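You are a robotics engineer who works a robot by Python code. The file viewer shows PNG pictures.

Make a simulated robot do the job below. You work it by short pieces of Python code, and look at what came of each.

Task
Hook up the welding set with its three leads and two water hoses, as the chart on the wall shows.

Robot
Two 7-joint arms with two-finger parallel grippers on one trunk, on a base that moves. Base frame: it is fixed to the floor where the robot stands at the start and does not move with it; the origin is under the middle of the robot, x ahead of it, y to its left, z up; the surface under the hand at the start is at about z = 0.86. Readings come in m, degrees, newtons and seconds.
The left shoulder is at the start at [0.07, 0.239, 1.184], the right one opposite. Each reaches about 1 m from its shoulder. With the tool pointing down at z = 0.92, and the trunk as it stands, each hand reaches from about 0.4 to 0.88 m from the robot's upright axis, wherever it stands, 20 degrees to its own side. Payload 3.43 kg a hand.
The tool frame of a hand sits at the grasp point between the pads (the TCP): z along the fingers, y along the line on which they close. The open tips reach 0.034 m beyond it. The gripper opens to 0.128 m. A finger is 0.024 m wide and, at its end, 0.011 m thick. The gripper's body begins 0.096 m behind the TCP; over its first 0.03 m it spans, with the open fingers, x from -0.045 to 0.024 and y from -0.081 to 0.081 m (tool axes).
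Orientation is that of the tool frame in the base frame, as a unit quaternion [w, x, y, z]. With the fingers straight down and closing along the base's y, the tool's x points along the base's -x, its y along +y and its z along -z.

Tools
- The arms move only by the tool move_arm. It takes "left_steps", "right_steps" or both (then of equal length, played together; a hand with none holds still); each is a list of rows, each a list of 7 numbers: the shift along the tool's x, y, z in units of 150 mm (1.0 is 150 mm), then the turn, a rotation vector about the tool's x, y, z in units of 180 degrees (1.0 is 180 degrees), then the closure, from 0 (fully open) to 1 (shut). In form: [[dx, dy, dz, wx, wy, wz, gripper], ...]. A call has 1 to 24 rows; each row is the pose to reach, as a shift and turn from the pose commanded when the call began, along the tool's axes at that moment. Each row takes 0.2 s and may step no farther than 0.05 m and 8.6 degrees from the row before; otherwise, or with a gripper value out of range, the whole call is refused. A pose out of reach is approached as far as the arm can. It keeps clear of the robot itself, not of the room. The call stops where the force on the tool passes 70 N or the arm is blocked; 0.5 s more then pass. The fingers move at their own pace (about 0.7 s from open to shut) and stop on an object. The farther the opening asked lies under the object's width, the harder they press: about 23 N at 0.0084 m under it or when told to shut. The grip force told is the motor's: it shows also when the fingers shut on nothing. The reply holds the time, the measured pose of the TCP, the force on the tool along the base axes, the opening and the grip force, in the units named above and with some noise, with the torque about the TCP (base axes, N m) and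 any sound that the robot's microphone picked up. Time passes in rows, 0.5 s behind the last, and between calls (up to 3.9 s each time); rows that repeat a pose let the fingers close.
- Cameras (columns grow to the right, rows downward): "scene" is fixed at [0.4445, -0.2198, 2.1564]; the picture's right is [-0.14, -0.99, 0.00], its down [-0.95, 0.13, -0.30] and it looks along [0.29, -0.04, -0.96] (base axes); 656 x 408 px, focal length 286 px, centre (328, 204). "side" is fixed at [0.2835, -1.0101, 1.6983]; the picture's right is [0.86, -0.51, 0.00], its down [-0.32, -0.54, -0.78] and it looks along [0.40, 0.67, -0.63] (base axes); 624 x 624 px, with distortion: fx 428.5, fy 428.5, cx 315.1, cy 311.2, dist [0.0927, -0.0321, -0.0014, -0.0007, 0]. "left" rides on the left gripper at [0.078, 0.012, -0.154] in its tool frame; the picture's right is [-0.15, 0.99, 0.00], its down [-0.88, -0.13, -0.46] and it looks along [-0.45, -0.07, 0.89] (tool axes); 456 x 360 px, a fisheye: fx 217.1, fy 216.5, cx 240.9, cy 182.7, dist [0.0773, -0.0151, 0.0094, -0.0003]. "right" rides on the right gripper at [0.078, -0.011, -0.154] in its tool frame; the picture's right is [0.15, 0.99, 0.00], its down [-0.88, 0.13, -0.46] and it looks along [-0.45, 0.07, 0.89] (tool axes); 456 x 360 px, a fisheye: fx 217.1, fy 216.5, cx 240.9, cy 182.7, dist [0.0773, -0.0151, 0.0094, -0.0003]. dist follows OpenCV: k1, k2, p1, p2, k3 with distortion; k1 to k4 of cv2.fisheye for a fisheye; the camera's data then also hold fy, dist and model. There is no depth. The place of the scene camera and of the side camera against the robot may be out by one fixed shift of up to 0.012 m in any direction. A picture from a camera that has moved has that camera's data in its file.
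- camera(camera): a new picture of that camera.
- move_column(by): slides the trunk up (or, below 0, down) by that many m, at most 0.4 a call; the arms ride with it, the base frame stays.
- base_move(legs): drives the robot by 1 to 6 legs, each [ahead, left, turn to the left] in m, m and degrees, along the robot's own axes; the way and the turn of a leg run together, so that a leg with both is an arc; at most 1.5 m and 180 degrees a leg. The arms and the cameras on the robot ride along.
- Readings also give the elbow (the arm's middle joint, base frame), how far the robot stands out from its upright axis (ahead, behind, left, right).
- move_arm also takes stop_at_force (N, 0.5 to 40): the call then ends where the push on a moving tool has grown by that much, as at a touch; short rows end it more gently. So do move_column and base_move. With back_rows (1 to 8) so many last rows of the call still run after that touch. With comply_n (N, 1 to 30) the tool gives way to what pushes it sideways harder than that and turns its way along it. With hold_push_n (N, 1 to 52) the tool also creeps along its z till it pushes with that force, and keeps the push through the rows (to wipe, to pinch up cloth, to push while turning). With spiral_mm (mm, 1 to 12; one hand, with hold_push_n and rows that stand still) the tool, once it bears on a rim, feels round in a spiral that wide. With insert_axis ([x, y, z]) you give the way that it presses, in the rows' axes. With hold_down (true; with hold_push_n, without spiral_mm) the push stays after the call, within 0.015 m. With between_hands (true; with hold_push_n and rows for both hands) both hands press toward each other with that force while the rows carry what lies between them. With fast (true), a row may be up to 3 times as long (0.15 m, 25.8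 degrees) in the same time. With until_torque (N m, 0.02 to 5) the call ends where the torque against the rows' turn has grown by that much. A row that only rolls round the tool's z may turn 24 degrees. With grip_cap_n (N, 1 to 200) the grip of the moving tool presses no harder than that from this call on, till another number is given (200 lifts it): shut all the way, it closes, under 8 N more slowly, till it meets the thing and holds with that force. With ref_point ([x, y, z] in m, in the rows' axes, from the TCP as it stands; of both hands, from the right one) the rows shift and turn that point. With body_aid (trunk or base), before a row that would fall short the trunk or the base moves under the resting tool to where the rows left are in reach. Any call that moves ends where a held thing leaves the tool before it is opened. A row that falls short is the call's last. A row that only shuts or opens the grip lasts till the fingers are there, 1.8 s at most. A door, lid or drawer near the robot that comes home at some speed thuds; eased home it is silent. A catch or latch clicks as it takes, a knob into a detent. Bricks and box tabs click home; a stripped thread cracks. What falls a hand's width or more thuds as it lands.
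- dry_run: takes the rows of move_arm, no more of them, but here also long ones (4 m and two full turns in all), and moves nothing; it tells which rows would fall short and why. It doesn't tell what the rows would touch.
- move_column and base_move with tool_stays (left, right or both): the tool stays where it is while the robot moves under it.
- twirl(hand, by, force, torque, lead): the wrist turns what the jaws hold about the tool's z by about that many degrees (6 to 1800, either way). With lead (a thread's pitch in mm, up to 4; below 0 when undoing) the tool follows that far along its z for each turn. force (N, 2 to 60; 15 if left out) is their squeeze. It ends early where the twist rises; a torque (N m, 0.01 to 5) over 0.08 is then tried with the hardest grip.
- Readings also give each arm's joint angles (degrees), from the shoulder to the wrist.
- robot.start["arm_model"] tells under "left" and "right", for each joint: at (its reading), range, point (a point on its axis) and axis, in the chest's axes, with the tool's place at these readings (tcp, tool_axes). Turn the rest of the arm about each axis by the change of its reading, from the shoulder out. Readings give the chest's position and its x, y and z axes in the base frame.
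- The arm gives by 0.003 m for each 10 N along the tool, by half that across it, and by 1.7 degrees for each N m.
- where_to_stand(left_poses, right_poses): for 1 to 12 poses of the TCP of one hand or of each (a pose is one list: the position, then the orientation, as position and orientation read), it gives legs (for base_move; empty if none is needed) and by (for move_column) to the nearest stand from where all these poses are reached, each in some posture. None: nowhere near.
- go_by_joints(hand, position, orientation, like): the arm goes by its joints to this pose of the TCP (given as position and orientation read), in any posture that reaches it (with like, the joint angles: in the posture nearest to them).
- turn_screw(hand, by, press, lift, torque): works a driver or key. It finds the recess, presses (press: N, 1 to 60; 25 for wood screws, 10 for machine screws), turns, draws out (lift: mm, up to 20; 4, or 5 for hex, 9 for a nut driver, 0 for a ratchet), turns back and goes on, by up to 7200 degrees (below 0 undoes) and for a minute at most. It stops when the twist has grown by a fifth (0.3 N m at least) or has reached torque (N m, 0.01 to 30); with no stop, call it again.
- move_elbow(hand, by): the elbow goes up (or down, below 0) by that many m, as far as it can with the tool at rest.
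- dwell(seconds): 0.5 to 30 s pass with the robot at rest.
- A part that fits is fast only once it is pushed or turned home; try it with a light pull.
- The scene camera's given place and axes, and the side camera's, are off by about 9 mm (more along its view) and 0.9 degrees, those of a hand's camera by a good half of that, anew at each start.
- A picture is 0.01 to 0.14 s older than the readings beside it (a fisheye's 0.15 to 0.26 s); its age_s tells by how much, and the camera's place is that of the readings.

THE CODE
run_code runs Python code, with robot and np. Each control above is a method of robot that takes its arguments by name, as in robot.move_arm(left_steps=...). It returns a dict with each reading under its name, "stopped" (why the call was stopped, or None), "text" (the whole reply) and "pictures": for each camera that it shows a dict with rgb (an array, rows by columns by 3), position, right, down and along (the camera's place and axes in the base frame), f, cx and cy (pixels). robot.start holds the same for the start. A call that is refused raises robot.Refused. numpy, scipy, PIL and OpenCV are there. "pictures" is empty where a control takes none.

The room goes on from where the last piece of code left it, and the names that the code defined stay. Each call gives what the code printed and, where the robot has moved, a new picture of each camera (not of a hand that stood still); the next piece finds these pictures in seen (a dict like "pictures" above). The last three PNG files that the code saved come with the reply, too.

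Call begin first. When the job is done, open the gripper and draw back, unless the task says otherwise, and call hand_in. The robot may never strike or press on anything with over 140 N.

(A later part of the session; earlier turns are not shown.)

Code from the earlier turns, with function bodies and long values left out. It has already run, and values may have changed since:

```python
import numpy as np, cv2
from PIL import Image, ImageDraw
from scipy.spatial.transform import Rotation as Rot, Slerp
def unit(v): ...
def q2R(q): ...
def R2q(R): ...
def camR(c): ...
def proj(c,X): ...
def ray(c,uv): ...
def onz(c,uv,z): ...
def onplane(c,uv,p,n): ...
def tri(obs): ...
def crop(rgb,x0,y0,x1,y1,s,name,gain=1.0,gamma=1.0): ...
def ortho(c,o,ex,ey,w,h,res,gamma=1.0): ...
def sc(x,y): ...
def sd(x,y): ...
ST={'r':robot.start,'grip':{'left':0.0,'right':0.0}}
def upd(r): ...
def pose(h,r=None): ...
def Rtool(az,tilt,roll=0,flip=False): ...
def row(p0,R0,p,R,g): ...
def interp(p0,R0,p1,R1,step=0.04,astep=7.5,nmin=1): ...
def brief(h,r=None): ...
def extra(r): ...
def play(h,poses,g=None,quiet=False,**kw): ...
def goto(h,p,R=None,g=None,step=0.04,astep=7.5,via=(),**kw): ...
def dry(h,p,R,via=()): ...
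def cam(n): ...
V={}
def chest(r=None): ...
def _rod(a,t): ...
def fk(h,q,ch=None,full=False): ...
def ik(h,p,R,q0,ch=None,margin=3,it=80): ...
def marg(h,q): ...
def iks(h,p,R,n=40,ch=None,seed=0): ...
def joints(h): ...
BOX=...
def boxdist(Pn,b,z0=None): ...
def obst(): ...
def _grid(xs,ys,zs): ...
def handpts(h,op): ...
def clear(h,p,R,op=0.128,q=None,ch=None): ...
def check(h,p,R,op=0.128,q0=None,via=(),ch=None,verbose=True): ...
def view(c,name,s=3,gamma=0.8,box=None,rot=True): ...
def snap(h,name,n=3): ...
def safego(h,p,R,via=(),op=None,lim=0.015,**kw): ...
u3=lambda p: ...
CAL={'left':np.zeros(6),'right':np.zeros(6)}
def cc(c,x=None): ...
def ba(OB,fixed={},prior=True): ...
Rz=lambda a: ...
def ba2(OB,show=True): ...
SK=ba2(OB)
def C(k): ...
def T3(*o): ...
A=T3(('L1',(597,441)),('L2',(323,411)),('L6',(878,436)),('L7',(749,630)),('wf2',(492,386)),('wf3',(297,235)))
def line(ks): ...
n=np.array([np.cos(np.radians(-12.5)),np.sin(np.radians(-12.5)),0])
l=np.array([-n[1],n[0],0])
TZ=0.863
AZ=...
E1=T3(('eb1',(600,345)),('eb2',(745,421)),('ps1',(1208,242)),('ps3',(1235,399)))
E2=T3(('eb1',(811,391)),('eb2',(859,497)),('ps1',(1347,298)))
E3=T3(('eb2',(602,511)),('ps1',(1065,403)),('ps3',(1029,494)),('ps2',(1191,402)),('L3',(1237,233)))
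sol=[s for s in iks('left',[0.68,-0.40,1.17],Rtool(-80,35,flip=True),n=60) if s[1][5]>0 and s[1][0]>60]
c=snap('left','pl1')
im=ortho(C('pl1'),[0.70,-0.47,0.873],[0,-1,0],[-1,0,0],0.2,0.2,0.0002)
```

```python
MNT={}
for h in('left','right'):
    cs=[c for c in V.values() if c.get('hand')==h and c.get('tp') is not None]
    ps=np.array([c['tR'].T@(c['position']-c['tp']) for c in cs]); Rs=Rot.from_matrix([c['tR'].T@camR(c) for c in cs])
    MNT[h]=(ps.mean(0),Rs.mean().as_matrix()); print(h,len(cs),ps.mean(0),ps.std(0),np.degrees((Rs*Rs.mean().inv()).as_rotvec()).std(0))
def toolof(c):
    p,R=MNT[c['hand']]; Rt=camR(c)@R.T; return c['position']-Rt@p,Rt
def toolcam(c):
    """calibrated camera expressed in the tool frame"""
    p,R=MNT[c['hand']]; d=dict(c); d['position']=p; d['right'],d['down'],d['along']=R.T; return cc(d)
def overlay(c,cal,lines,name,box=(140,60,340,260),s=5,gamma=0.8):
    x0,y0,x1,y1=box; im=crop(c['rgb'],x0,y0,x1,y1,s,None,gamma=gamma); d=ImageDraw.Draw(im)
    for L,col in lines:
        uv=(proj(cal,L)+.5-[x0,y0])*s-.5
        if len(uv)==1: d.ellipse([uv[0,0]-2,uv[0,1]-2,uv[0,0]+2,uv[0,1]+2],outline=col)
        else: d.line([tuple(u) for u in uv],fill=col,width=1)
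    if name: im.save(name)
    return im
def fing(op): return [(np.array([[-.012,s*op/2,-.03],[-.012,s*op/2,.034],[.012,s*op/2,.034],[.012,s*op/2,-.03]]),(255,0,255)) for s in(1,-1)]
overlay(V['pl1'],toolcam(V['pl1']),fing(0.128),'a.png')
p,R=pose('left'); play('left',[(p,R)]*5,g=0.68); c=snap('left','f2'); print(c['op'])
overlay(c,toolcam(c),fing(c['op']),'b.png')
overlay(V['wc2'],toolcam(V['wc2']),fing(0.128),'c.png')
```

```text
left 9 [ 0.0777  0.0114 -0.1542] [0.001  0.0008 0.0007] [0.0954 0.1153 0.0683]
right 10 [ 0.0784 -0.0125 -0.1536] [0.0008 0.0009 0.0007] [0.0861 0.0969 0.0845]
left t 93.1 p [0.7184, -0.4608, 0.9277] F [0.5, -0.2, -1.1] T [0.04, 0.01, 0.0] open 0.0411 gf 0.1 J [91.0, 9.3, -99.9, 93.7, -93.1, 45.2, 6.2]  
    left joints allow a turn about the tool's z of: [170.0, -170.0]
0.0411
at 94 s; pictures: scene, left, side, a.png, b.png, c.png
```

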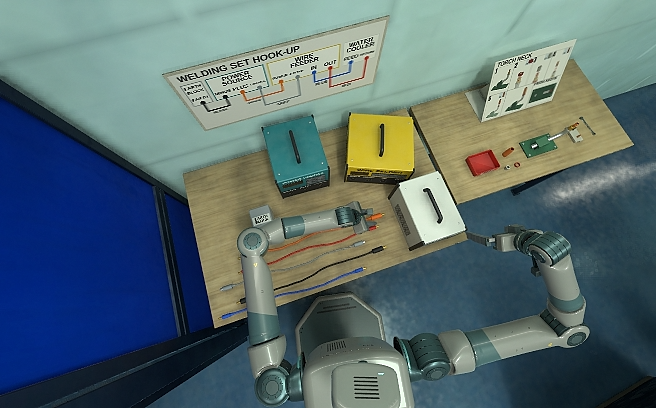

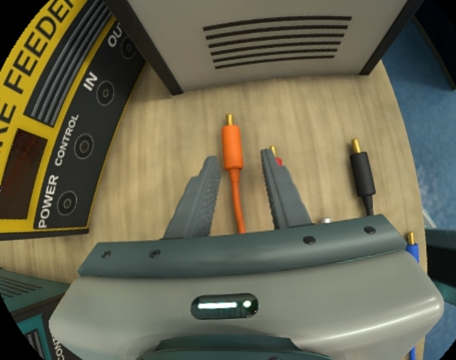

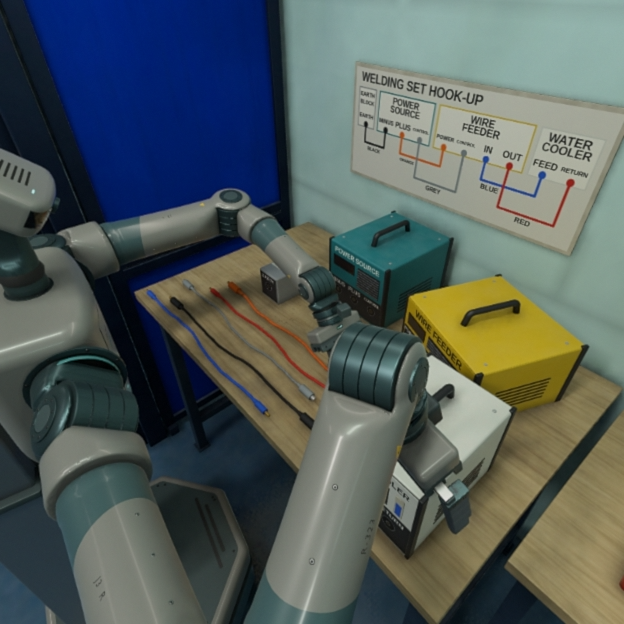

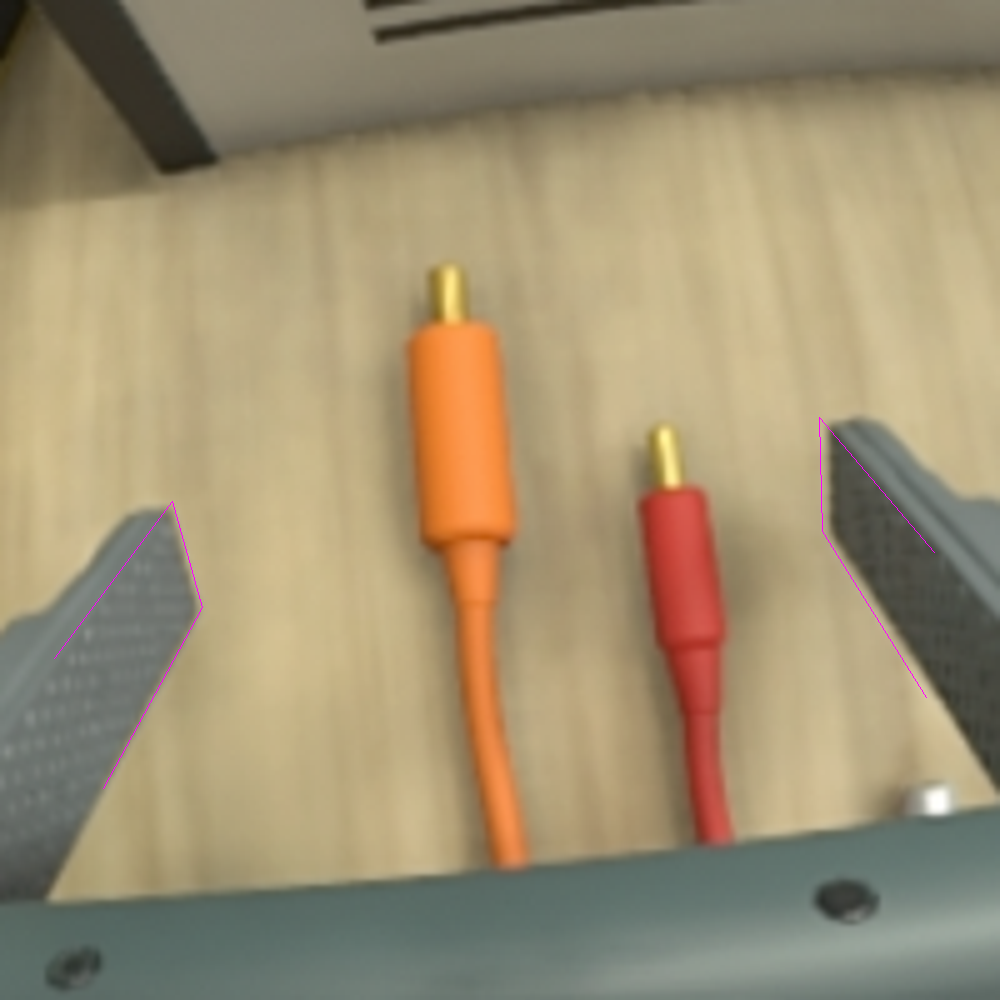

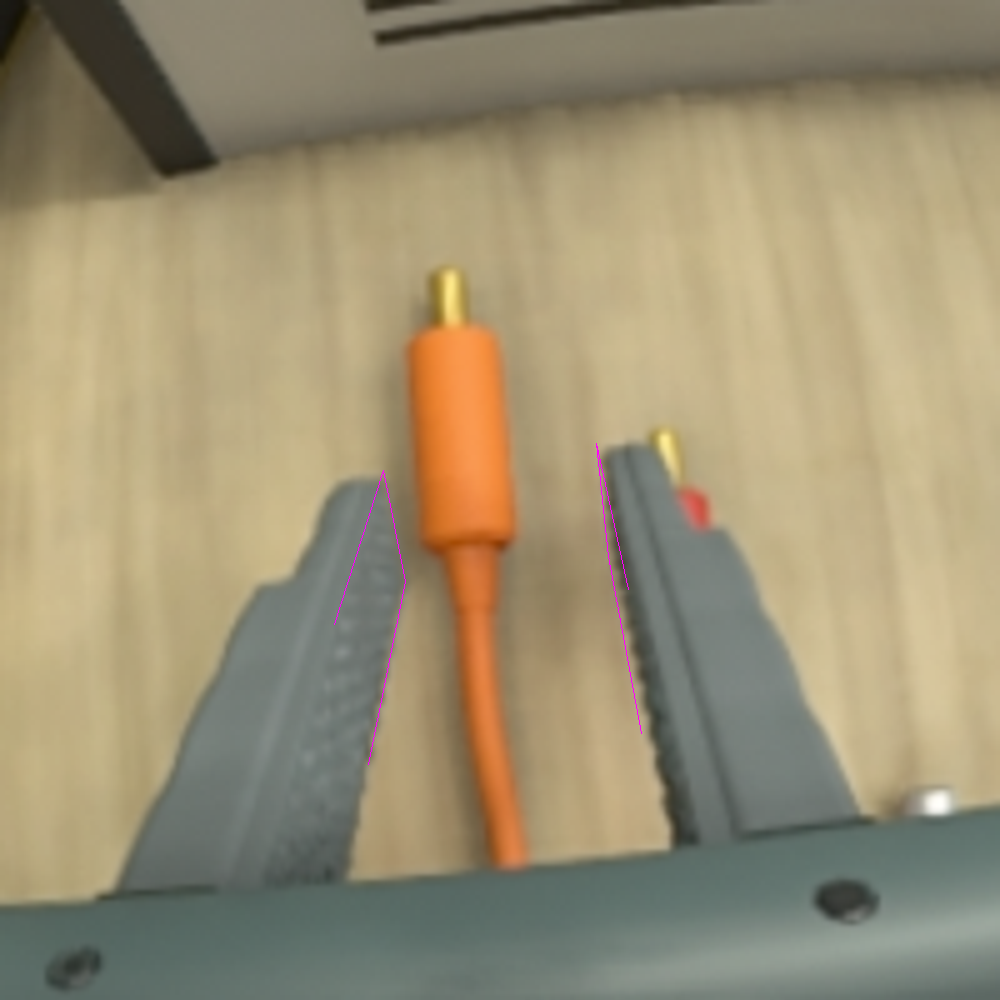

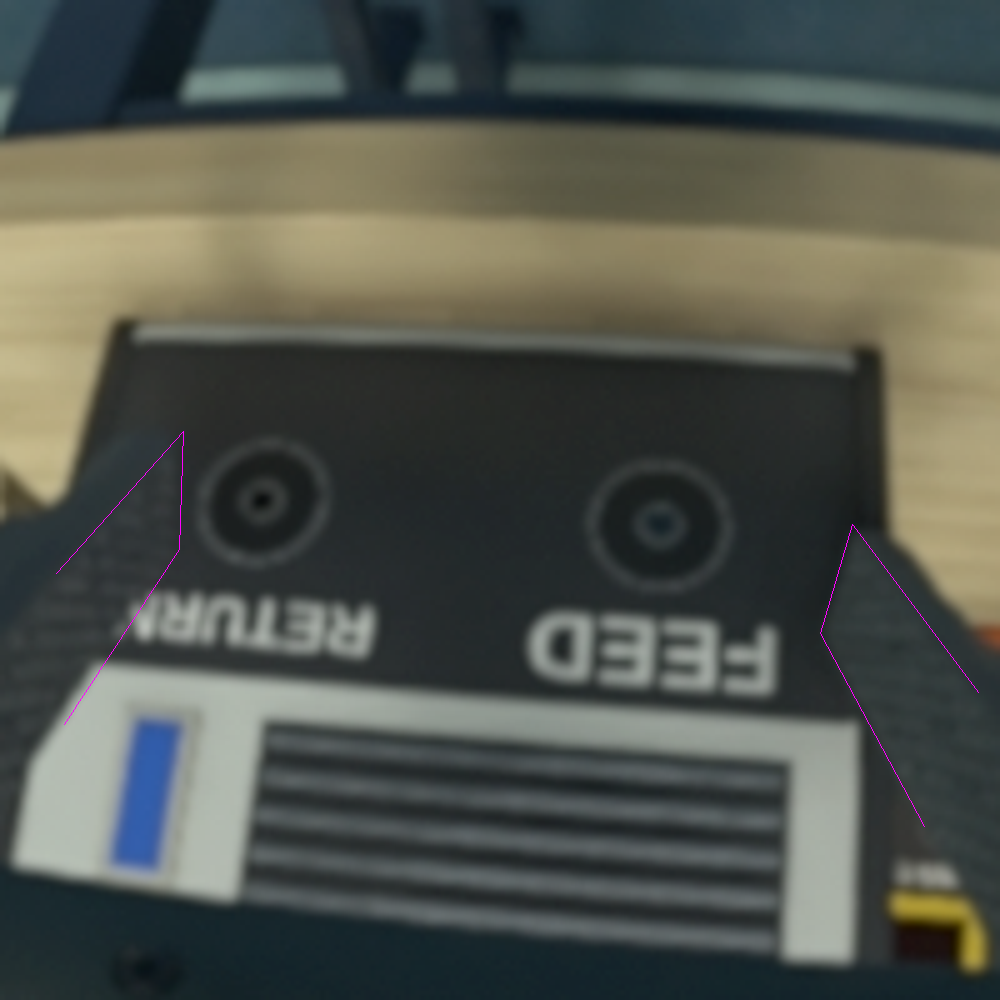

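```python
lib6=r'''
def rpose(h,r=None):
    r=r or ST['r']; return np.array(r[h+'_position'],float),q2R(unit(r[h+'_orientation']))
def pose(h,r=None):
    key=(h,ST['r']['time'])
    if ST.get('pk')!=key:
        c=cam(h); c['hand']=h; ST['pk']=key; ST['pv']=toolof(c)
    return ST['pv'][0].copy(),ST['pv'][1].copy()
def snap(h,name,n=3):
    upd(robot.dwell(seconds=0.6))
    cs=[cam(h) for i in range(n)]
    c=dict(cs[-1]); c['rgb']=np.mean([x['rgb'] for x in cs],0).round().astype(np.uint8)
    c['tp'],c['tR']=rpose(h); c['hand']=h; c['op']=ST['r'][h+'_opening']; V[name]=c; return c
def dirv(az): return np.array([np.cos(np.radians(az)),np.sin(np.radians(az)),0])
UP=np.array([0,0,1.])
PLUG={'power':dict(L=0.050,r=0.0105,pl=0.016,pr=0.004),'hose':dict(L=0.034,r=0.0075,pl=0.0155,pr=0.0032),'ctl':dict(L=0.042,r=0.0095,pl=0.011,pr=0.006)}
def graspat(front,az,tilt,back,flip=True,gap=0.0015):
    """front: centre of plug body's front face; finger-tip middle 'back' behind it"""
    R=Rtool(az,tilt,flip=flip); t=np.array(front)-dirv(az)*back; t[2]=TZ+gap+0.012*np.sin(np.radians(abs(tilt)))
    return t-R[:,2]*0.034,R
def plugl(front,a,k,col=(255,0,255)):
    a=unit(a); m=PLUG[k]; u=unit(np.cross(a,[0.3,0.1,1])); v=np.cross(a,u); th=np.linspace(0,2*np.pi,25)
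    ring=lambda s,r:(np.array(front)+a*s+r*(np.outer(np.cos(th),u)+np.outer(np.sin(th),v)),col)
    return [ring(0,m['r']),ring(-m['L'],m['r']),ring(m['pl'],m['pr']),(np.array([front+a*m['pl'],front-a*(m['L']+.014)]),(0,255,255))]
def rel(h,d,g=None,n=None,step=0.04,**kw):
    """straight shift d (base axes) from the commanded pose"""
    p,R=pose(h); d=np.array(d,float); n=n or int(max(1,np.ceil(np.linalg.norm(d)/step)))
    return play(h,[(p+d*i/n,R) for i in range(1,n+1)],g,**kw)
def grip(h,g,**kw): return rel(h,[0,0,0],g,n=2,**kw)
def meanF(h,s=0.8):
    r=upd(robot.dwell(seconds=s)); return np.array(r[h+'_mean force'])
'''
open('lib6.py','w').write(lib6); exec(lib6)
def opx(c0,res,px,W=1000): return np.array([c0[0]+(W/2-px[1])*res,c0[1]-(px[0]-W/2)*res,c0[2]])
tip=opx([0.70,-0.47,0.8735],0.0002,(878,286)); rear=opx([0.70,-0.47,0.8735],0.0002,(545,339))
az=np.degrees(np.arctan2(*(tip-rear)[[1,0]])); front=rear+dirv(az)*0.0505; print(az,front)
pg,Rg=graspat(front,az,35,0.024)
goto('left',pg+UP*0.02,Rg); c=snap('left','g0'); print(pose('left')[0]-pg)
overlay(c,C('g0'),plugl(front,dirv(az),'power'),'a.png')
```

```text
-80.95670332595142 [ 0.7401 -0.5289  0.8735]
left t 94.6 p [0.7317, -0.4861, 0.9179] F [0.5, 0.2, -0.5] T [0.02, -0.06, 0.02] open 0.0411 gf 0.0 J [89.5, 5.7, -99.4, 87.7, -91.4, 45.4, 1.7]  
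    left joints allow a turn about the tool's z of: [170.0, -170.0]
[-0.0012 -0.0002  0.019 ]
at 95 s; pictures: scene, left, side, a.png
```

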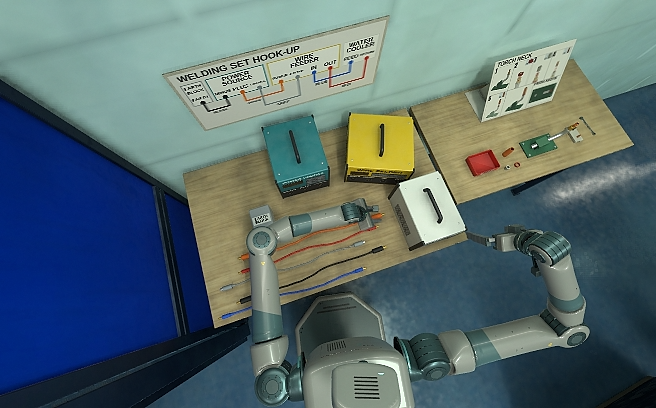

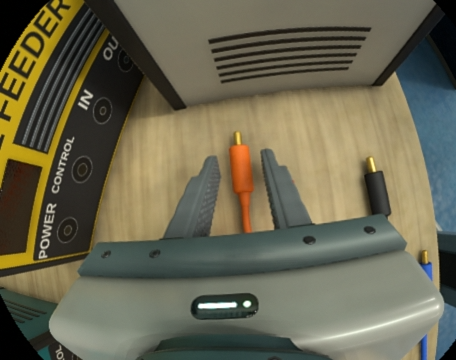

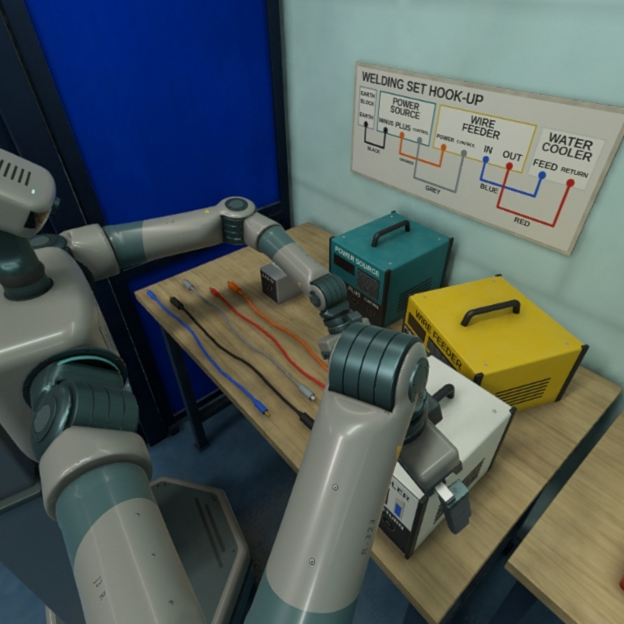

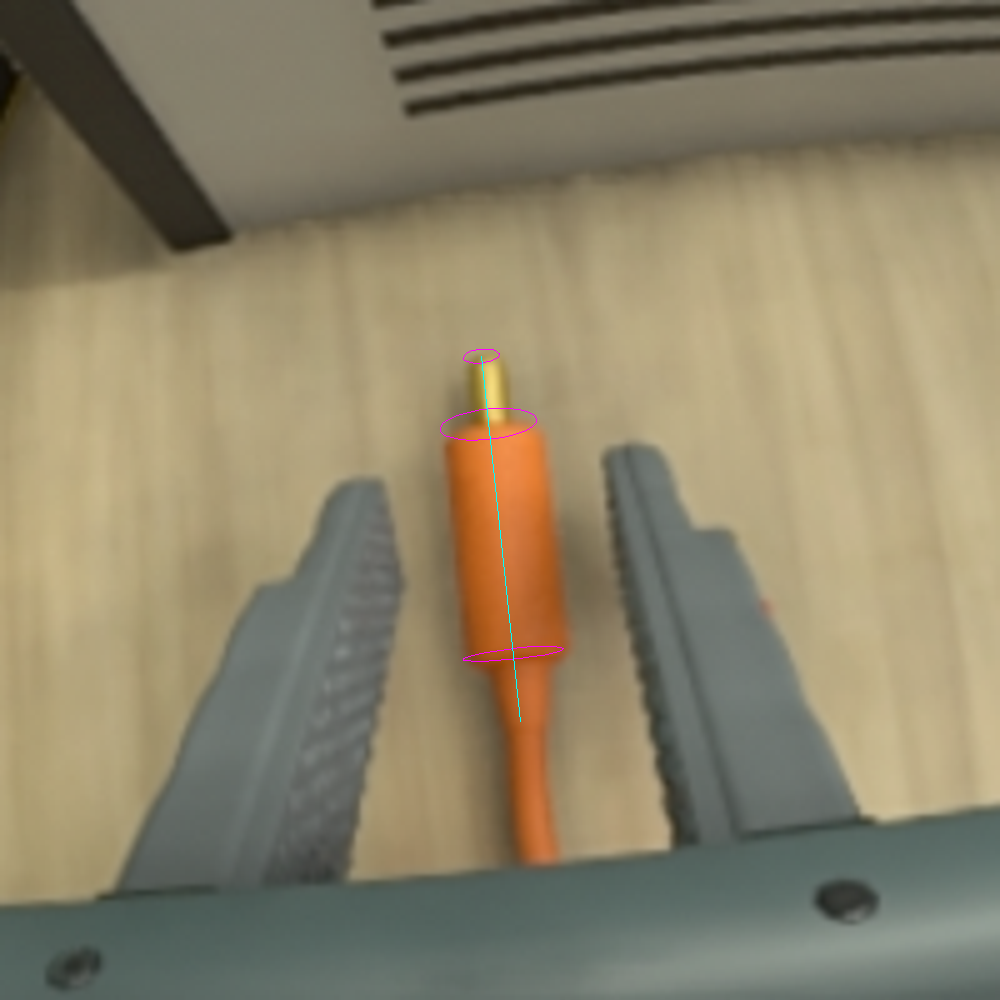

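```python
rel('left',[0,0,-0.012])
r=rel('left',[0,0,-0.014],n=14,stop_at_force=3); print(pose('left')[0]-pg, rpose('left')[0]-pg, meanF('left'))
```

```text
left t 96.1 p [0.7328, -0.4852, 0.9076] F [-0.3, 0.8, 0.7] T [0.03, -0.01, -0.01] open 0.0411 gf 0.0 J [88.5, 5.6, -99.9, 87.2, -92.3, 44.7, 1.6]  
    left joints allow a turn about the tool's z of: [170.0, -170.0]
left t 99.0 p [0.734, -0.4854, 0.8948] F [0.6, 0.4, -0.2] T [-0.02, 0.0, 0.0] open 0.0411 gf 0.0 J [87.4, 5.5, -100.4, 86.7, -93.0, 44.1, 1.2]  
    left joints allow a turn about the tool's z of: [170.0, -170.0]
[-0.0005  0.0008 -0.0043] [ 0.0007  0.0005 -0.0044] [ 0.92 -0.91  1.85]
at 100 s; pictures: scene, left, side
```

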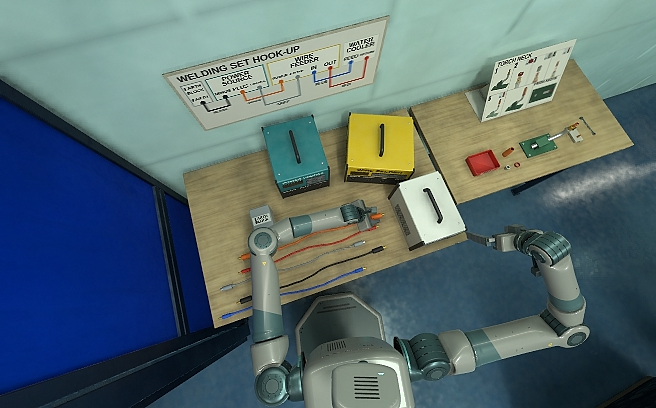

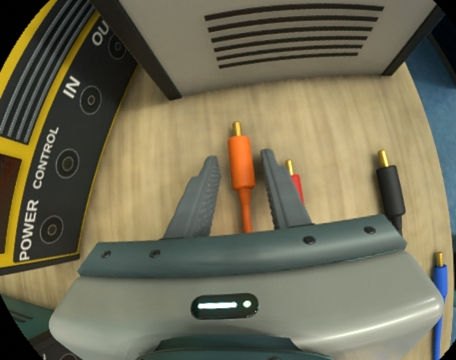

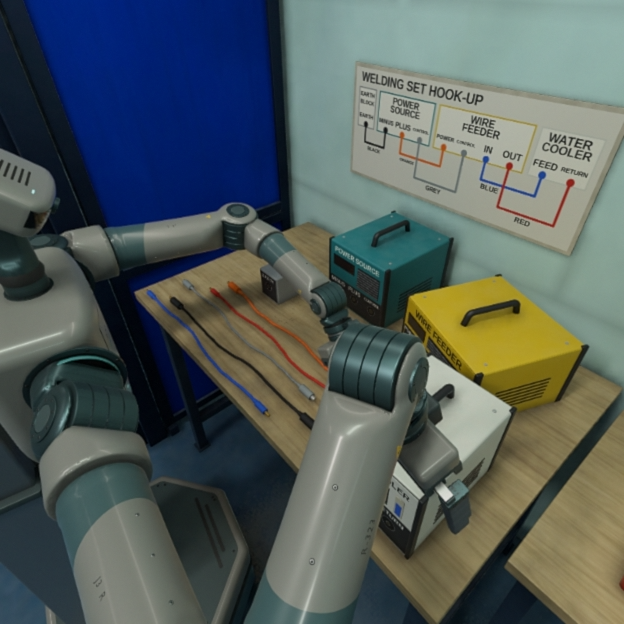

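```python
rel('left',[0,0,0.0018])
grip('left',1.0); c=snap('left','g1'); print(ST['r']['left_mean force'],c['op'])
p,R=pose('left'); print(p-pg)
rel('left',[0,0,0.04],step=0.01); c2=snap('left','g2'); print(ST['r']['left_mean force'])
a=crop(c['rgb'],190,100,290,240,6,None); b=crop(c2['rgb'],190,100,290,240,6,None)
im=Image.new('RGB',(1200,840)); im.paste(a,(0,0)); im.paste(b,(600,0)); im.save('a.png')
```

```text
left t 101.1 p [0.7323, -0.4866, 0.8961] F [0.7, -0.7, 0.6] T [-0.04, 0.02, -0.02] open 0.0412 gf 0.1 J [87.5, 5.5, -100.3, 86.7, -92.9, 44.2, 1.2]  
    left joints allow a turn about the tool's z of: [170.0, -170.0]
left t 102.2 p [0.7325, -0.4867, 0.8962] F [0.0, -0.1, 0.3] T [0.01, 0.02, 0.0] open 0.0197 gf 23.4 J [87.5, 5.4, -100.2, 86.6, -92.7, 44.3, 1.0]  
    left joints allow a turn about the tool's z of: [170.0, -170.0]
[-0.54, -0.15, 0.75] 0.0197
[ 0.0013  0.0006 -0.0027]
left t 104.1 p [0.7334, -0.4846, 0.9351] F [0.1, 0.0, -0.8] T [-0.01, -0.01, 0.01] open 0.0197 gf 23.3 J [90.4, 5.9, -98.2, 87.9, -90.4, 46.8, 1.5]  
    left joints allow a turn about the tool's z of: [170.0, -170.0]
[-0.23, 0.37, -0.81]
at 105 s; pictures: scene, left, side, a.png
```

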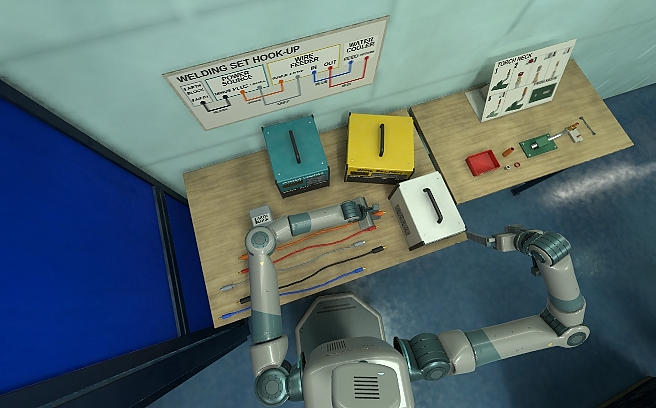

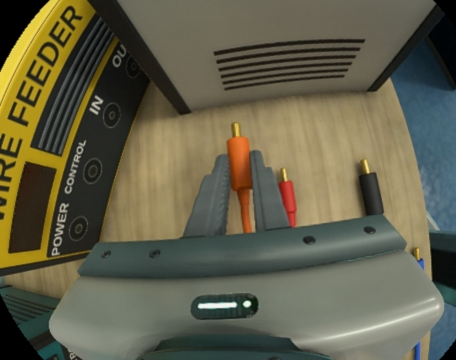

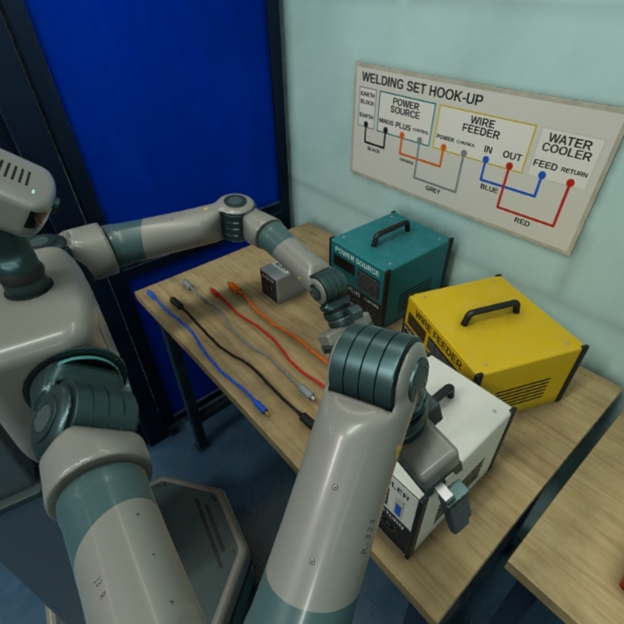

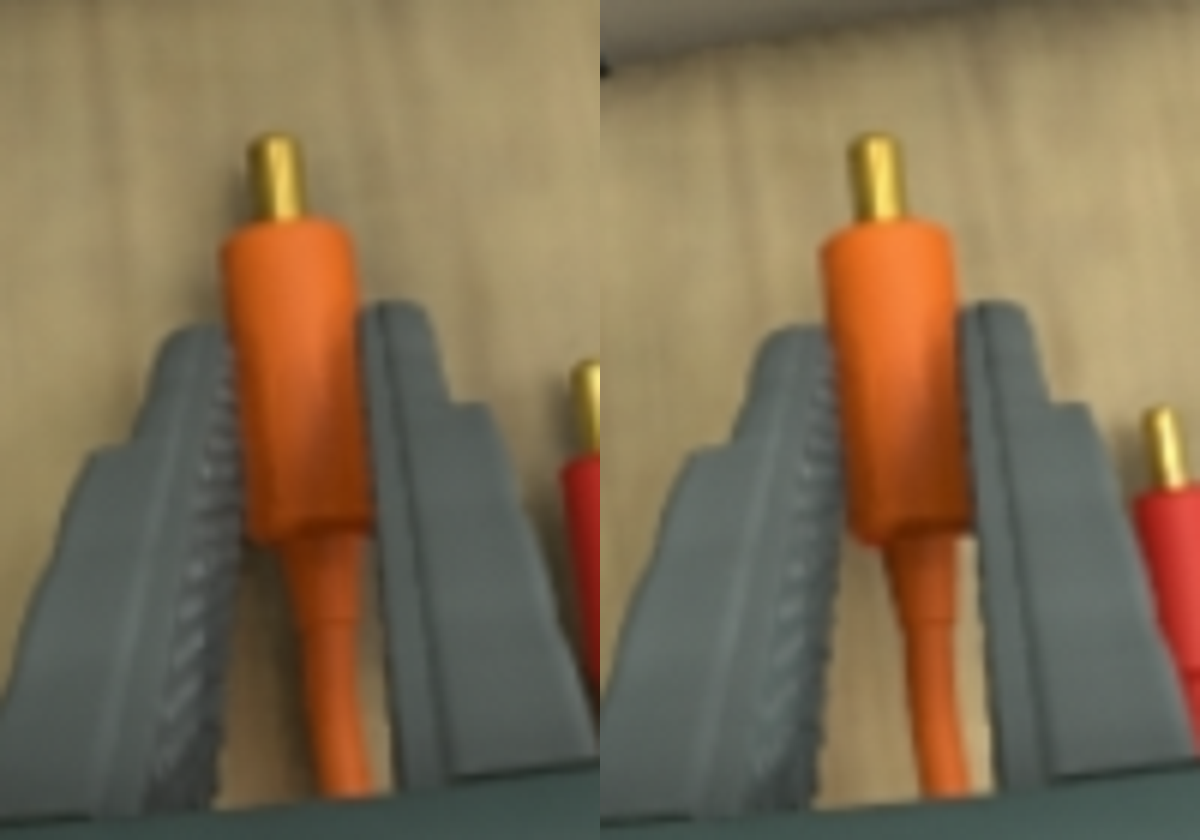

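```python
lib7=r'''
HELD={}
def sethold(h,c,px,kind,tilt,flip,drop):
    """px: pixel of the pin's tip; drop: how far the plug's axis lay under the TCP when gripped"""
    R=Rtool(0,tilt,flip=flip); up=R.T@UP; a=R.T@dirv(0)
    t=onplane(toolcam(c),px,-up*drop,up)
    HELD[h]=dict(tip=t,a=a,kind=kind,tilt=tilt,flip=flip,up=up); print('tip in tool',t,'ahead of TCP',t@a)
def tipw(h):
    p,R=pose(h); return p+R@HELD[h]['tip']
def at(h,tip,az,roll=0,pitch=0):
    H=HELD[h]; R=Rtool(az,H['tilt']+pitch,roll=roll,flip=H['flip']); return np.array(tip)-R@H['tip'],R
def sockl(name,col=(0,255,0)):
    n=dirv(AZ[name]); l=np.cross(UP,n); th=np.linspace(0,2*np.pi,33)
    return [(SK[name]+r*(np.outer(np.cos(th),l)+np.outer(np.sin(th),UP)),col) for r in(0.0155,0.005)]
def offs(h,name):
    n=dirv(AZ[name]); l=np.cross(UP,n); d=tipw(h)-SK[name]; p,R=pose(h); a=R@HELD[h]['a']
    o=np.array([d@n,d@l,d[2]]); print(name,'tip in/left/up mm',(o*1e3).round(1),'yaw/pitch',round(np.degrees(np.arcsin(a@l)),1),round(np.degrees(np.arcsin(a[2])),1)); return o
def look(h,name,fn='a.png',box=(170,50,310,210),s=6):
    c=snap(h,'last'); H=HELD[h]; p,R=toolof(c); a=R@H['a']; t=p+R@H['tip']
    i1=overlay(c,cc(c),[],None,box,s); i2=overlay(c,cc(c),sockl(name)+plugl(t-a*PLUG[H['kind']]['pl'],a,H['kind']),None,box,s)
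    im=Image.new('RGB',(i1.width*2,i1.height)); im.paste(i1,(0,0)); im.paste(i2,(i1.width,0)); im.save(fn); print('mean F',ST['r'][h+'_mean force']); offs(h,name); return c
'''
open('lib7.py','w').write(lib7); exec(lib7)
TZ=0.8615
sethold('left',V['g2'],(235.1,122.8),'power',35,True,0.0237)
n=dirv(AZ['POWER'])
p1,R1=at('left',SK['POWER']-n*0.05+UP*0.005,AZ['POWER']); p2,R2=at('left',SK['POWER']-n*0.012,AZ['POWER'])
safego('left',p2,R2,via=[(p1,R1)],step=0.015,astep=5,lim=0.01)
look('left','POWER');
```

```text
tip in tool [0.0354 0.0006 0.0537] ahead of TCP 0.05981428741951961
ok [  93.    1. -103.   81. -120.   67.   78.] {'fing': ('table', 0.038), 'body': ('ps', 0.082), 'cam': ('wf', 0.1), 'wrist': ('wf', 0.127), 'fore': ('ps', 0.155), 'upper': ('eb', 0.168)}
left t 108.6 p [0.8521, -0.4078, 0.9375] F [-0.3, 1.8, -0.4] T [0.0, -0.05, -0.05] open 0.0197 gf 22.5 J [93.0, 1.7, -102.2, 82.9, -120.8, 67.6, 78.4]  
    left joints allow a turn about the tool's z of: [260.0, -130.0]
mean F [0.04, 0.32, -0.83]
POWER tip in/left/up mm [-12.5  -1.4   2.5] yaw/pitch -0.4 0.1
at 109 s; pictures: scene, left, side, a.png
```

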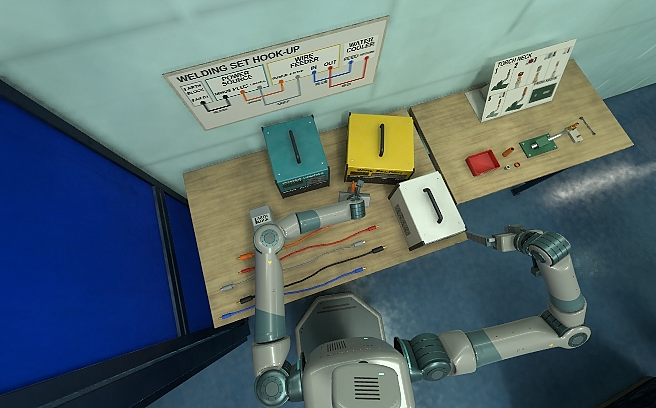

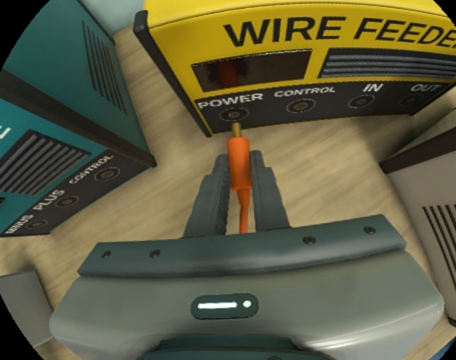

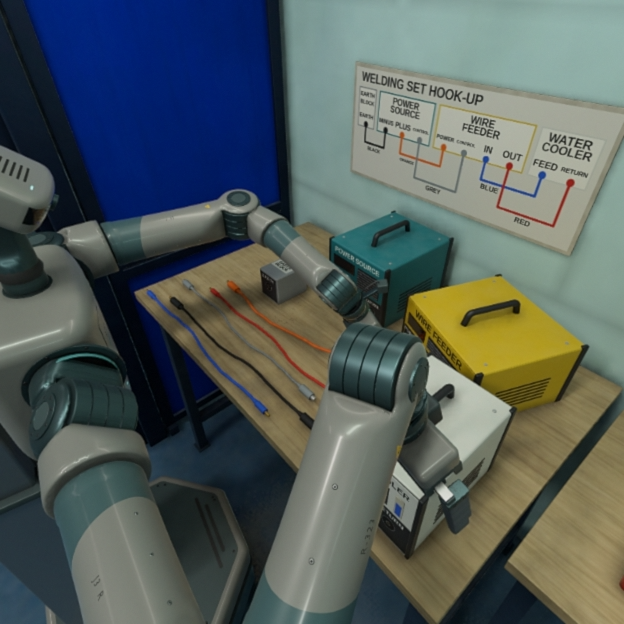

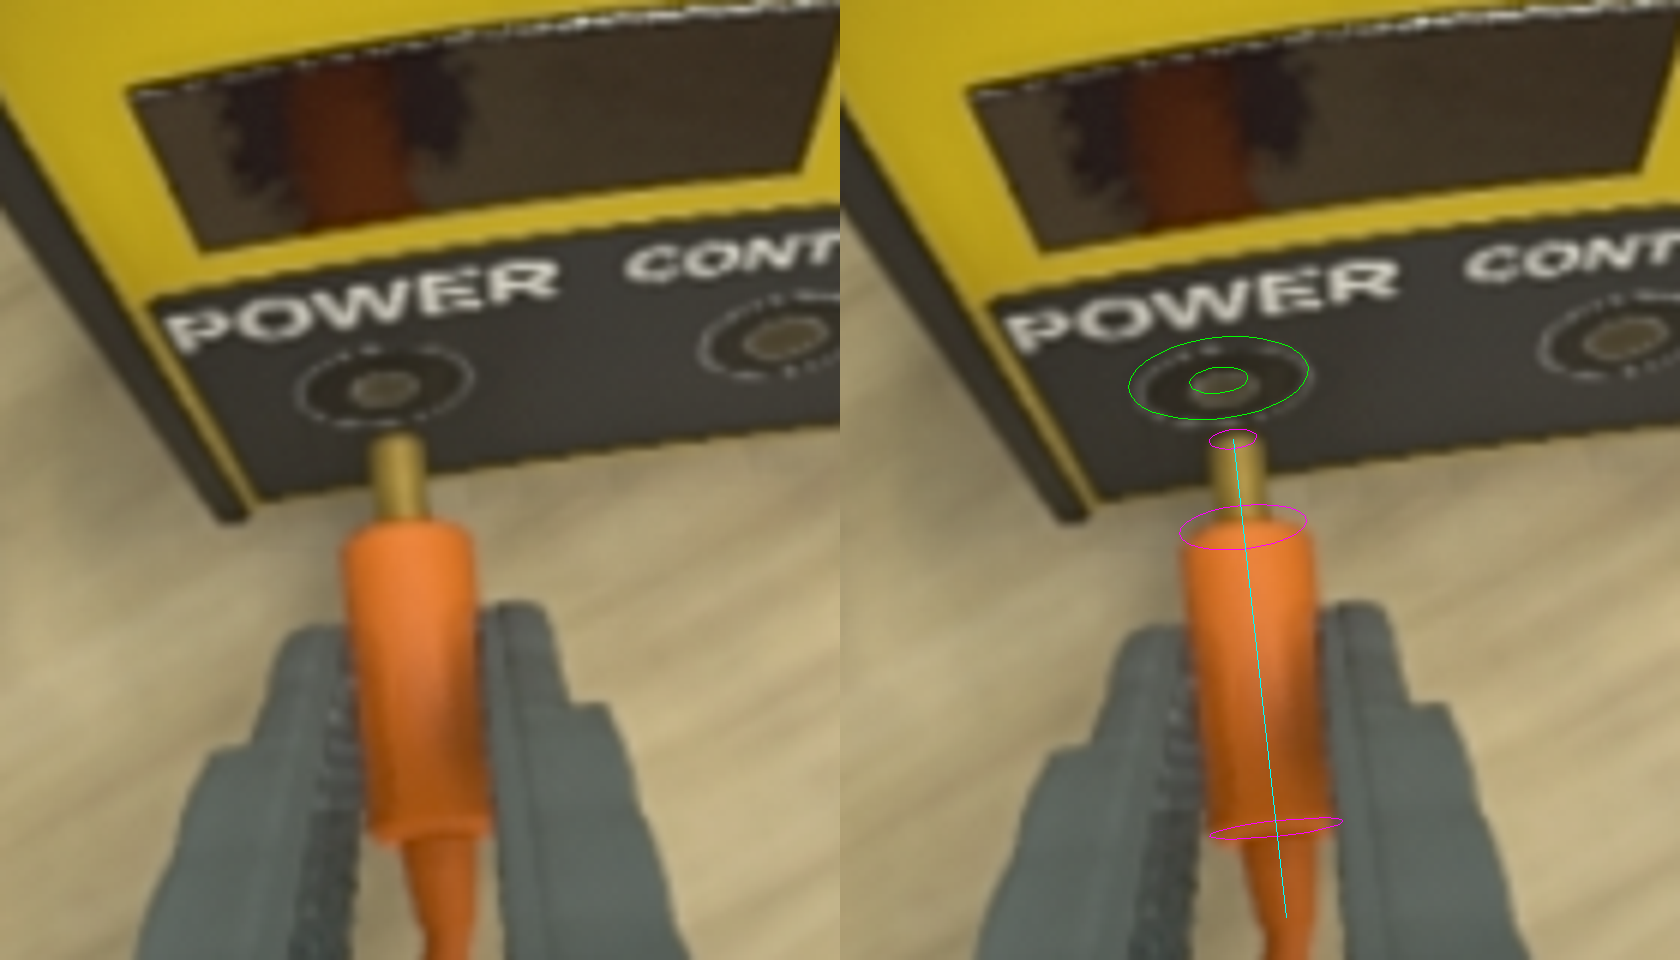

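```python
l=np.cross(UP,n)
rel('left',l*0.001-UP*0.0025+n*0.006); offs('left','POWER')
r=rel('left',n*0.020,n=20,stop_at_force=6); look('left','POWER');
```

```text
left t 109.9 p [0.8575, -0.4082, 0.9364] F [-0.6, 0.3, -0.8] T [0.01, -0.05, -0.05] open 0.0197 gf 23.3 J [92.7, 1.4, -102.2, 81.5, -120.6, 67.0, 77.4]  
    left joints allow a turn about the tool's z of: [260.0, -130.0]
POWER tip in/left/up mm [-5.5  0.2  0.1] yaw/pitch -0.3 0.1
left t 112.1 p [0.863, -0.409, 0.9353] F [-2.0, 0.4, 0.4] T [0.01, -0.06, -0.05] open 0.0197 gf 23.3 J [92.5, 1.0, -102.1, 80.1, -120.5, 66.6, 76.5] STOP stopped in row 8 (left hand): the force on the tool changed by as much as was asked; the commanded pose now lies on the row's line, as far along as the tool got
    left joints allow a turn about the tool's z of: [260.0, -130.0] | stopped in row 8 (left hand): the force on the tool changed by as much as was asked; the commanded pose now lies on the row's line, as far along as the tool got
mean F [-1.39, 0.81, 0.74]
POWER tip in/left/up mm [ 0.   0.8 -0.4] yaw/pitch -0.3 0.4
at 113 s; pictures: scene, left, side, a.png
```

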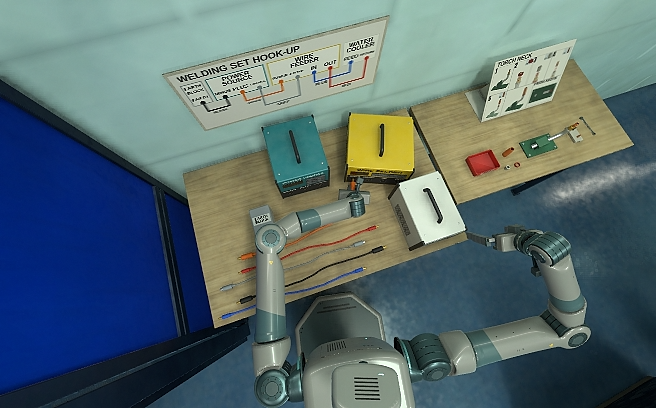

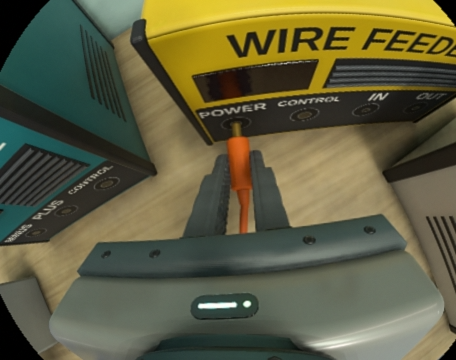

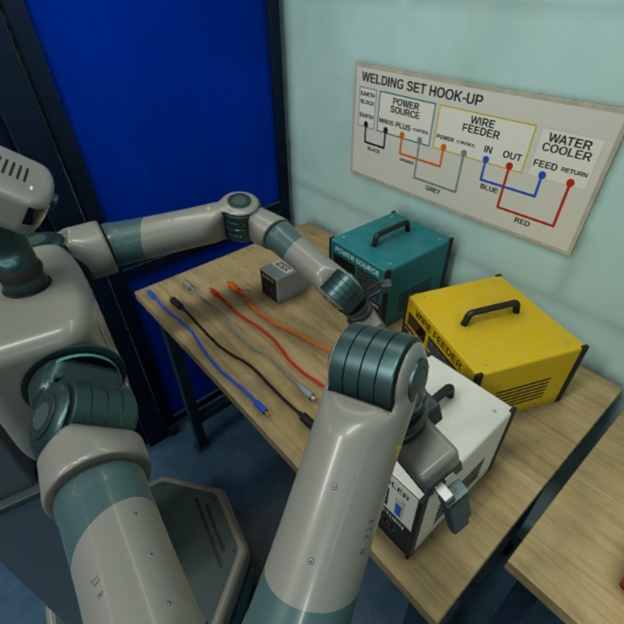

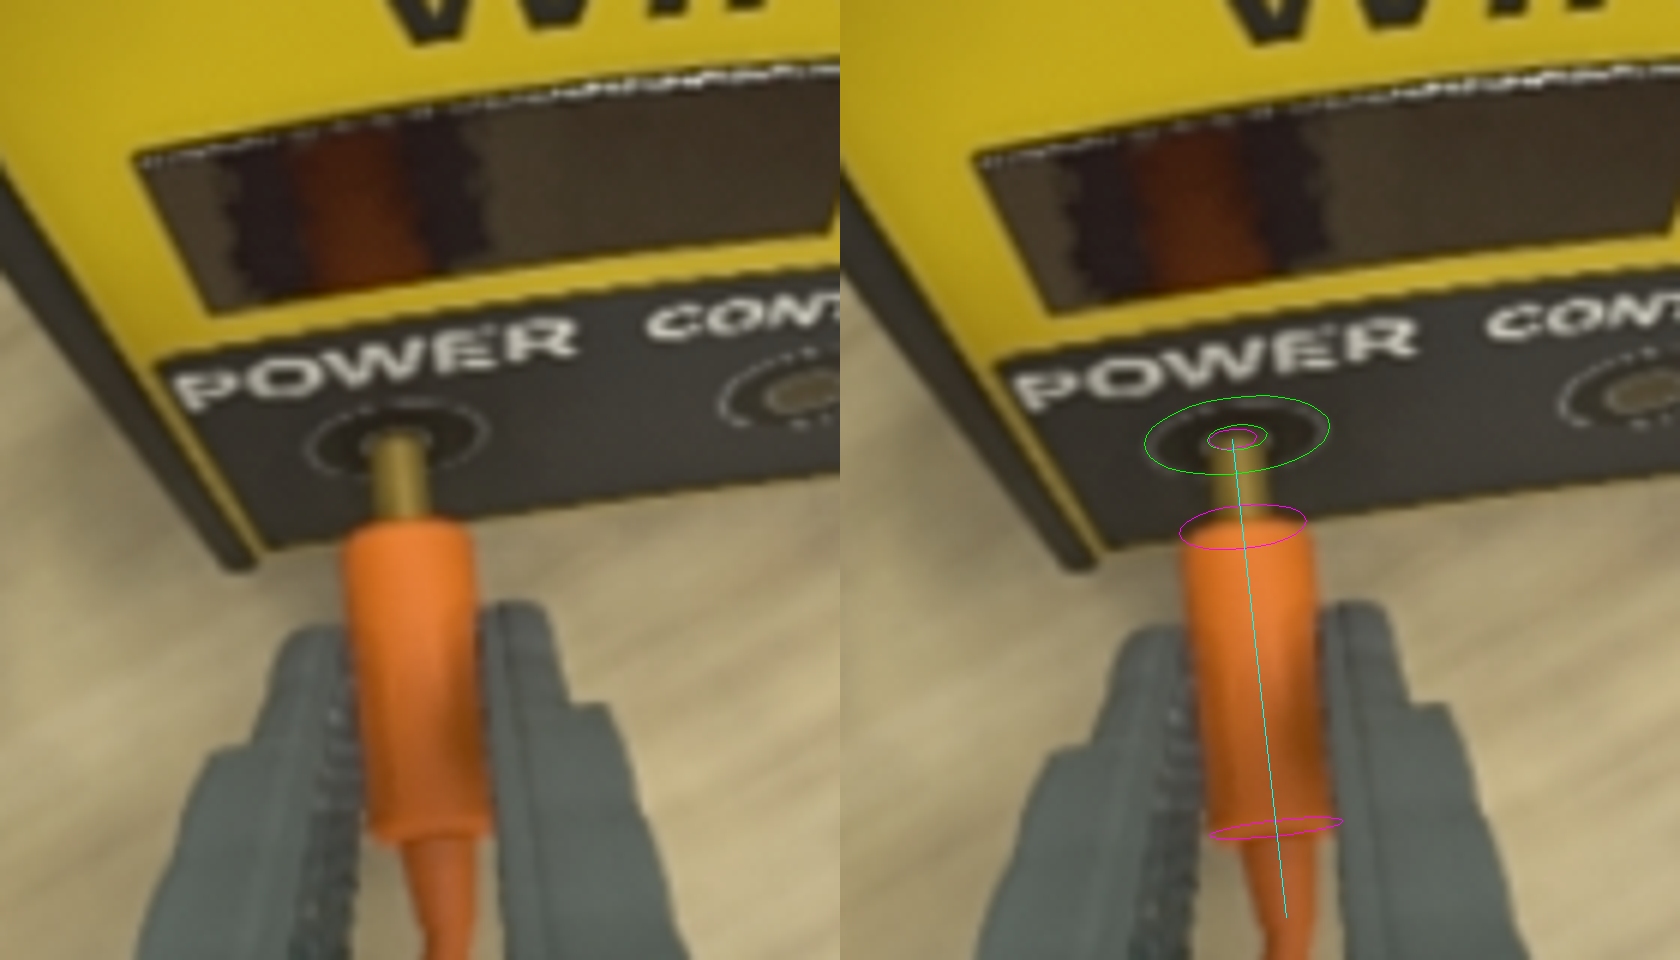

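```python
def spiral(h,push=15,mm=3,rows=4):
    a=HELD[h]['a']
    r=upd(robot.move_arm(**{h+'_steps':[[0,0,0,0,0,0,ST['grip'][h]]]*rows},hold_push_n=push,spiral_mm=mm,insert_axis=[float(x) for x in a])); brief(h); return r
spiral('left',15,3); look('left','POWER');
```

```text
left t 119.8 p [0.8747, -0.4134, 0.9402] F [-4.6, 2.5, 2.4] T [0.01, -0.09, 0.0] open 0.0197 gf 22.7 J [92.3, -0.9, -100.5, 73.6, -115.1, 67.3, 69.7] STOP stopped in row 4 (left hand): it sank and bears again, or is held from two sides; the commanded pose is now the measured one
    left joints allow a turn about the tool's z of: [240.0, -130.0] | the left tool went since the first touch: [0.0124, -0.0036, 0.0044] | stopped in row 4 (left hand): it sank and bears again, or is held from two sides; the commanded pose is now the measured one
mean F [-4.48, 1.85, 2.04]
POWER tip in/left/up mm [10.3 -0.9  2.4] yaw/pitch -0.2 -3.2
at 120 s; pictures: scene, left, side, a.png
```

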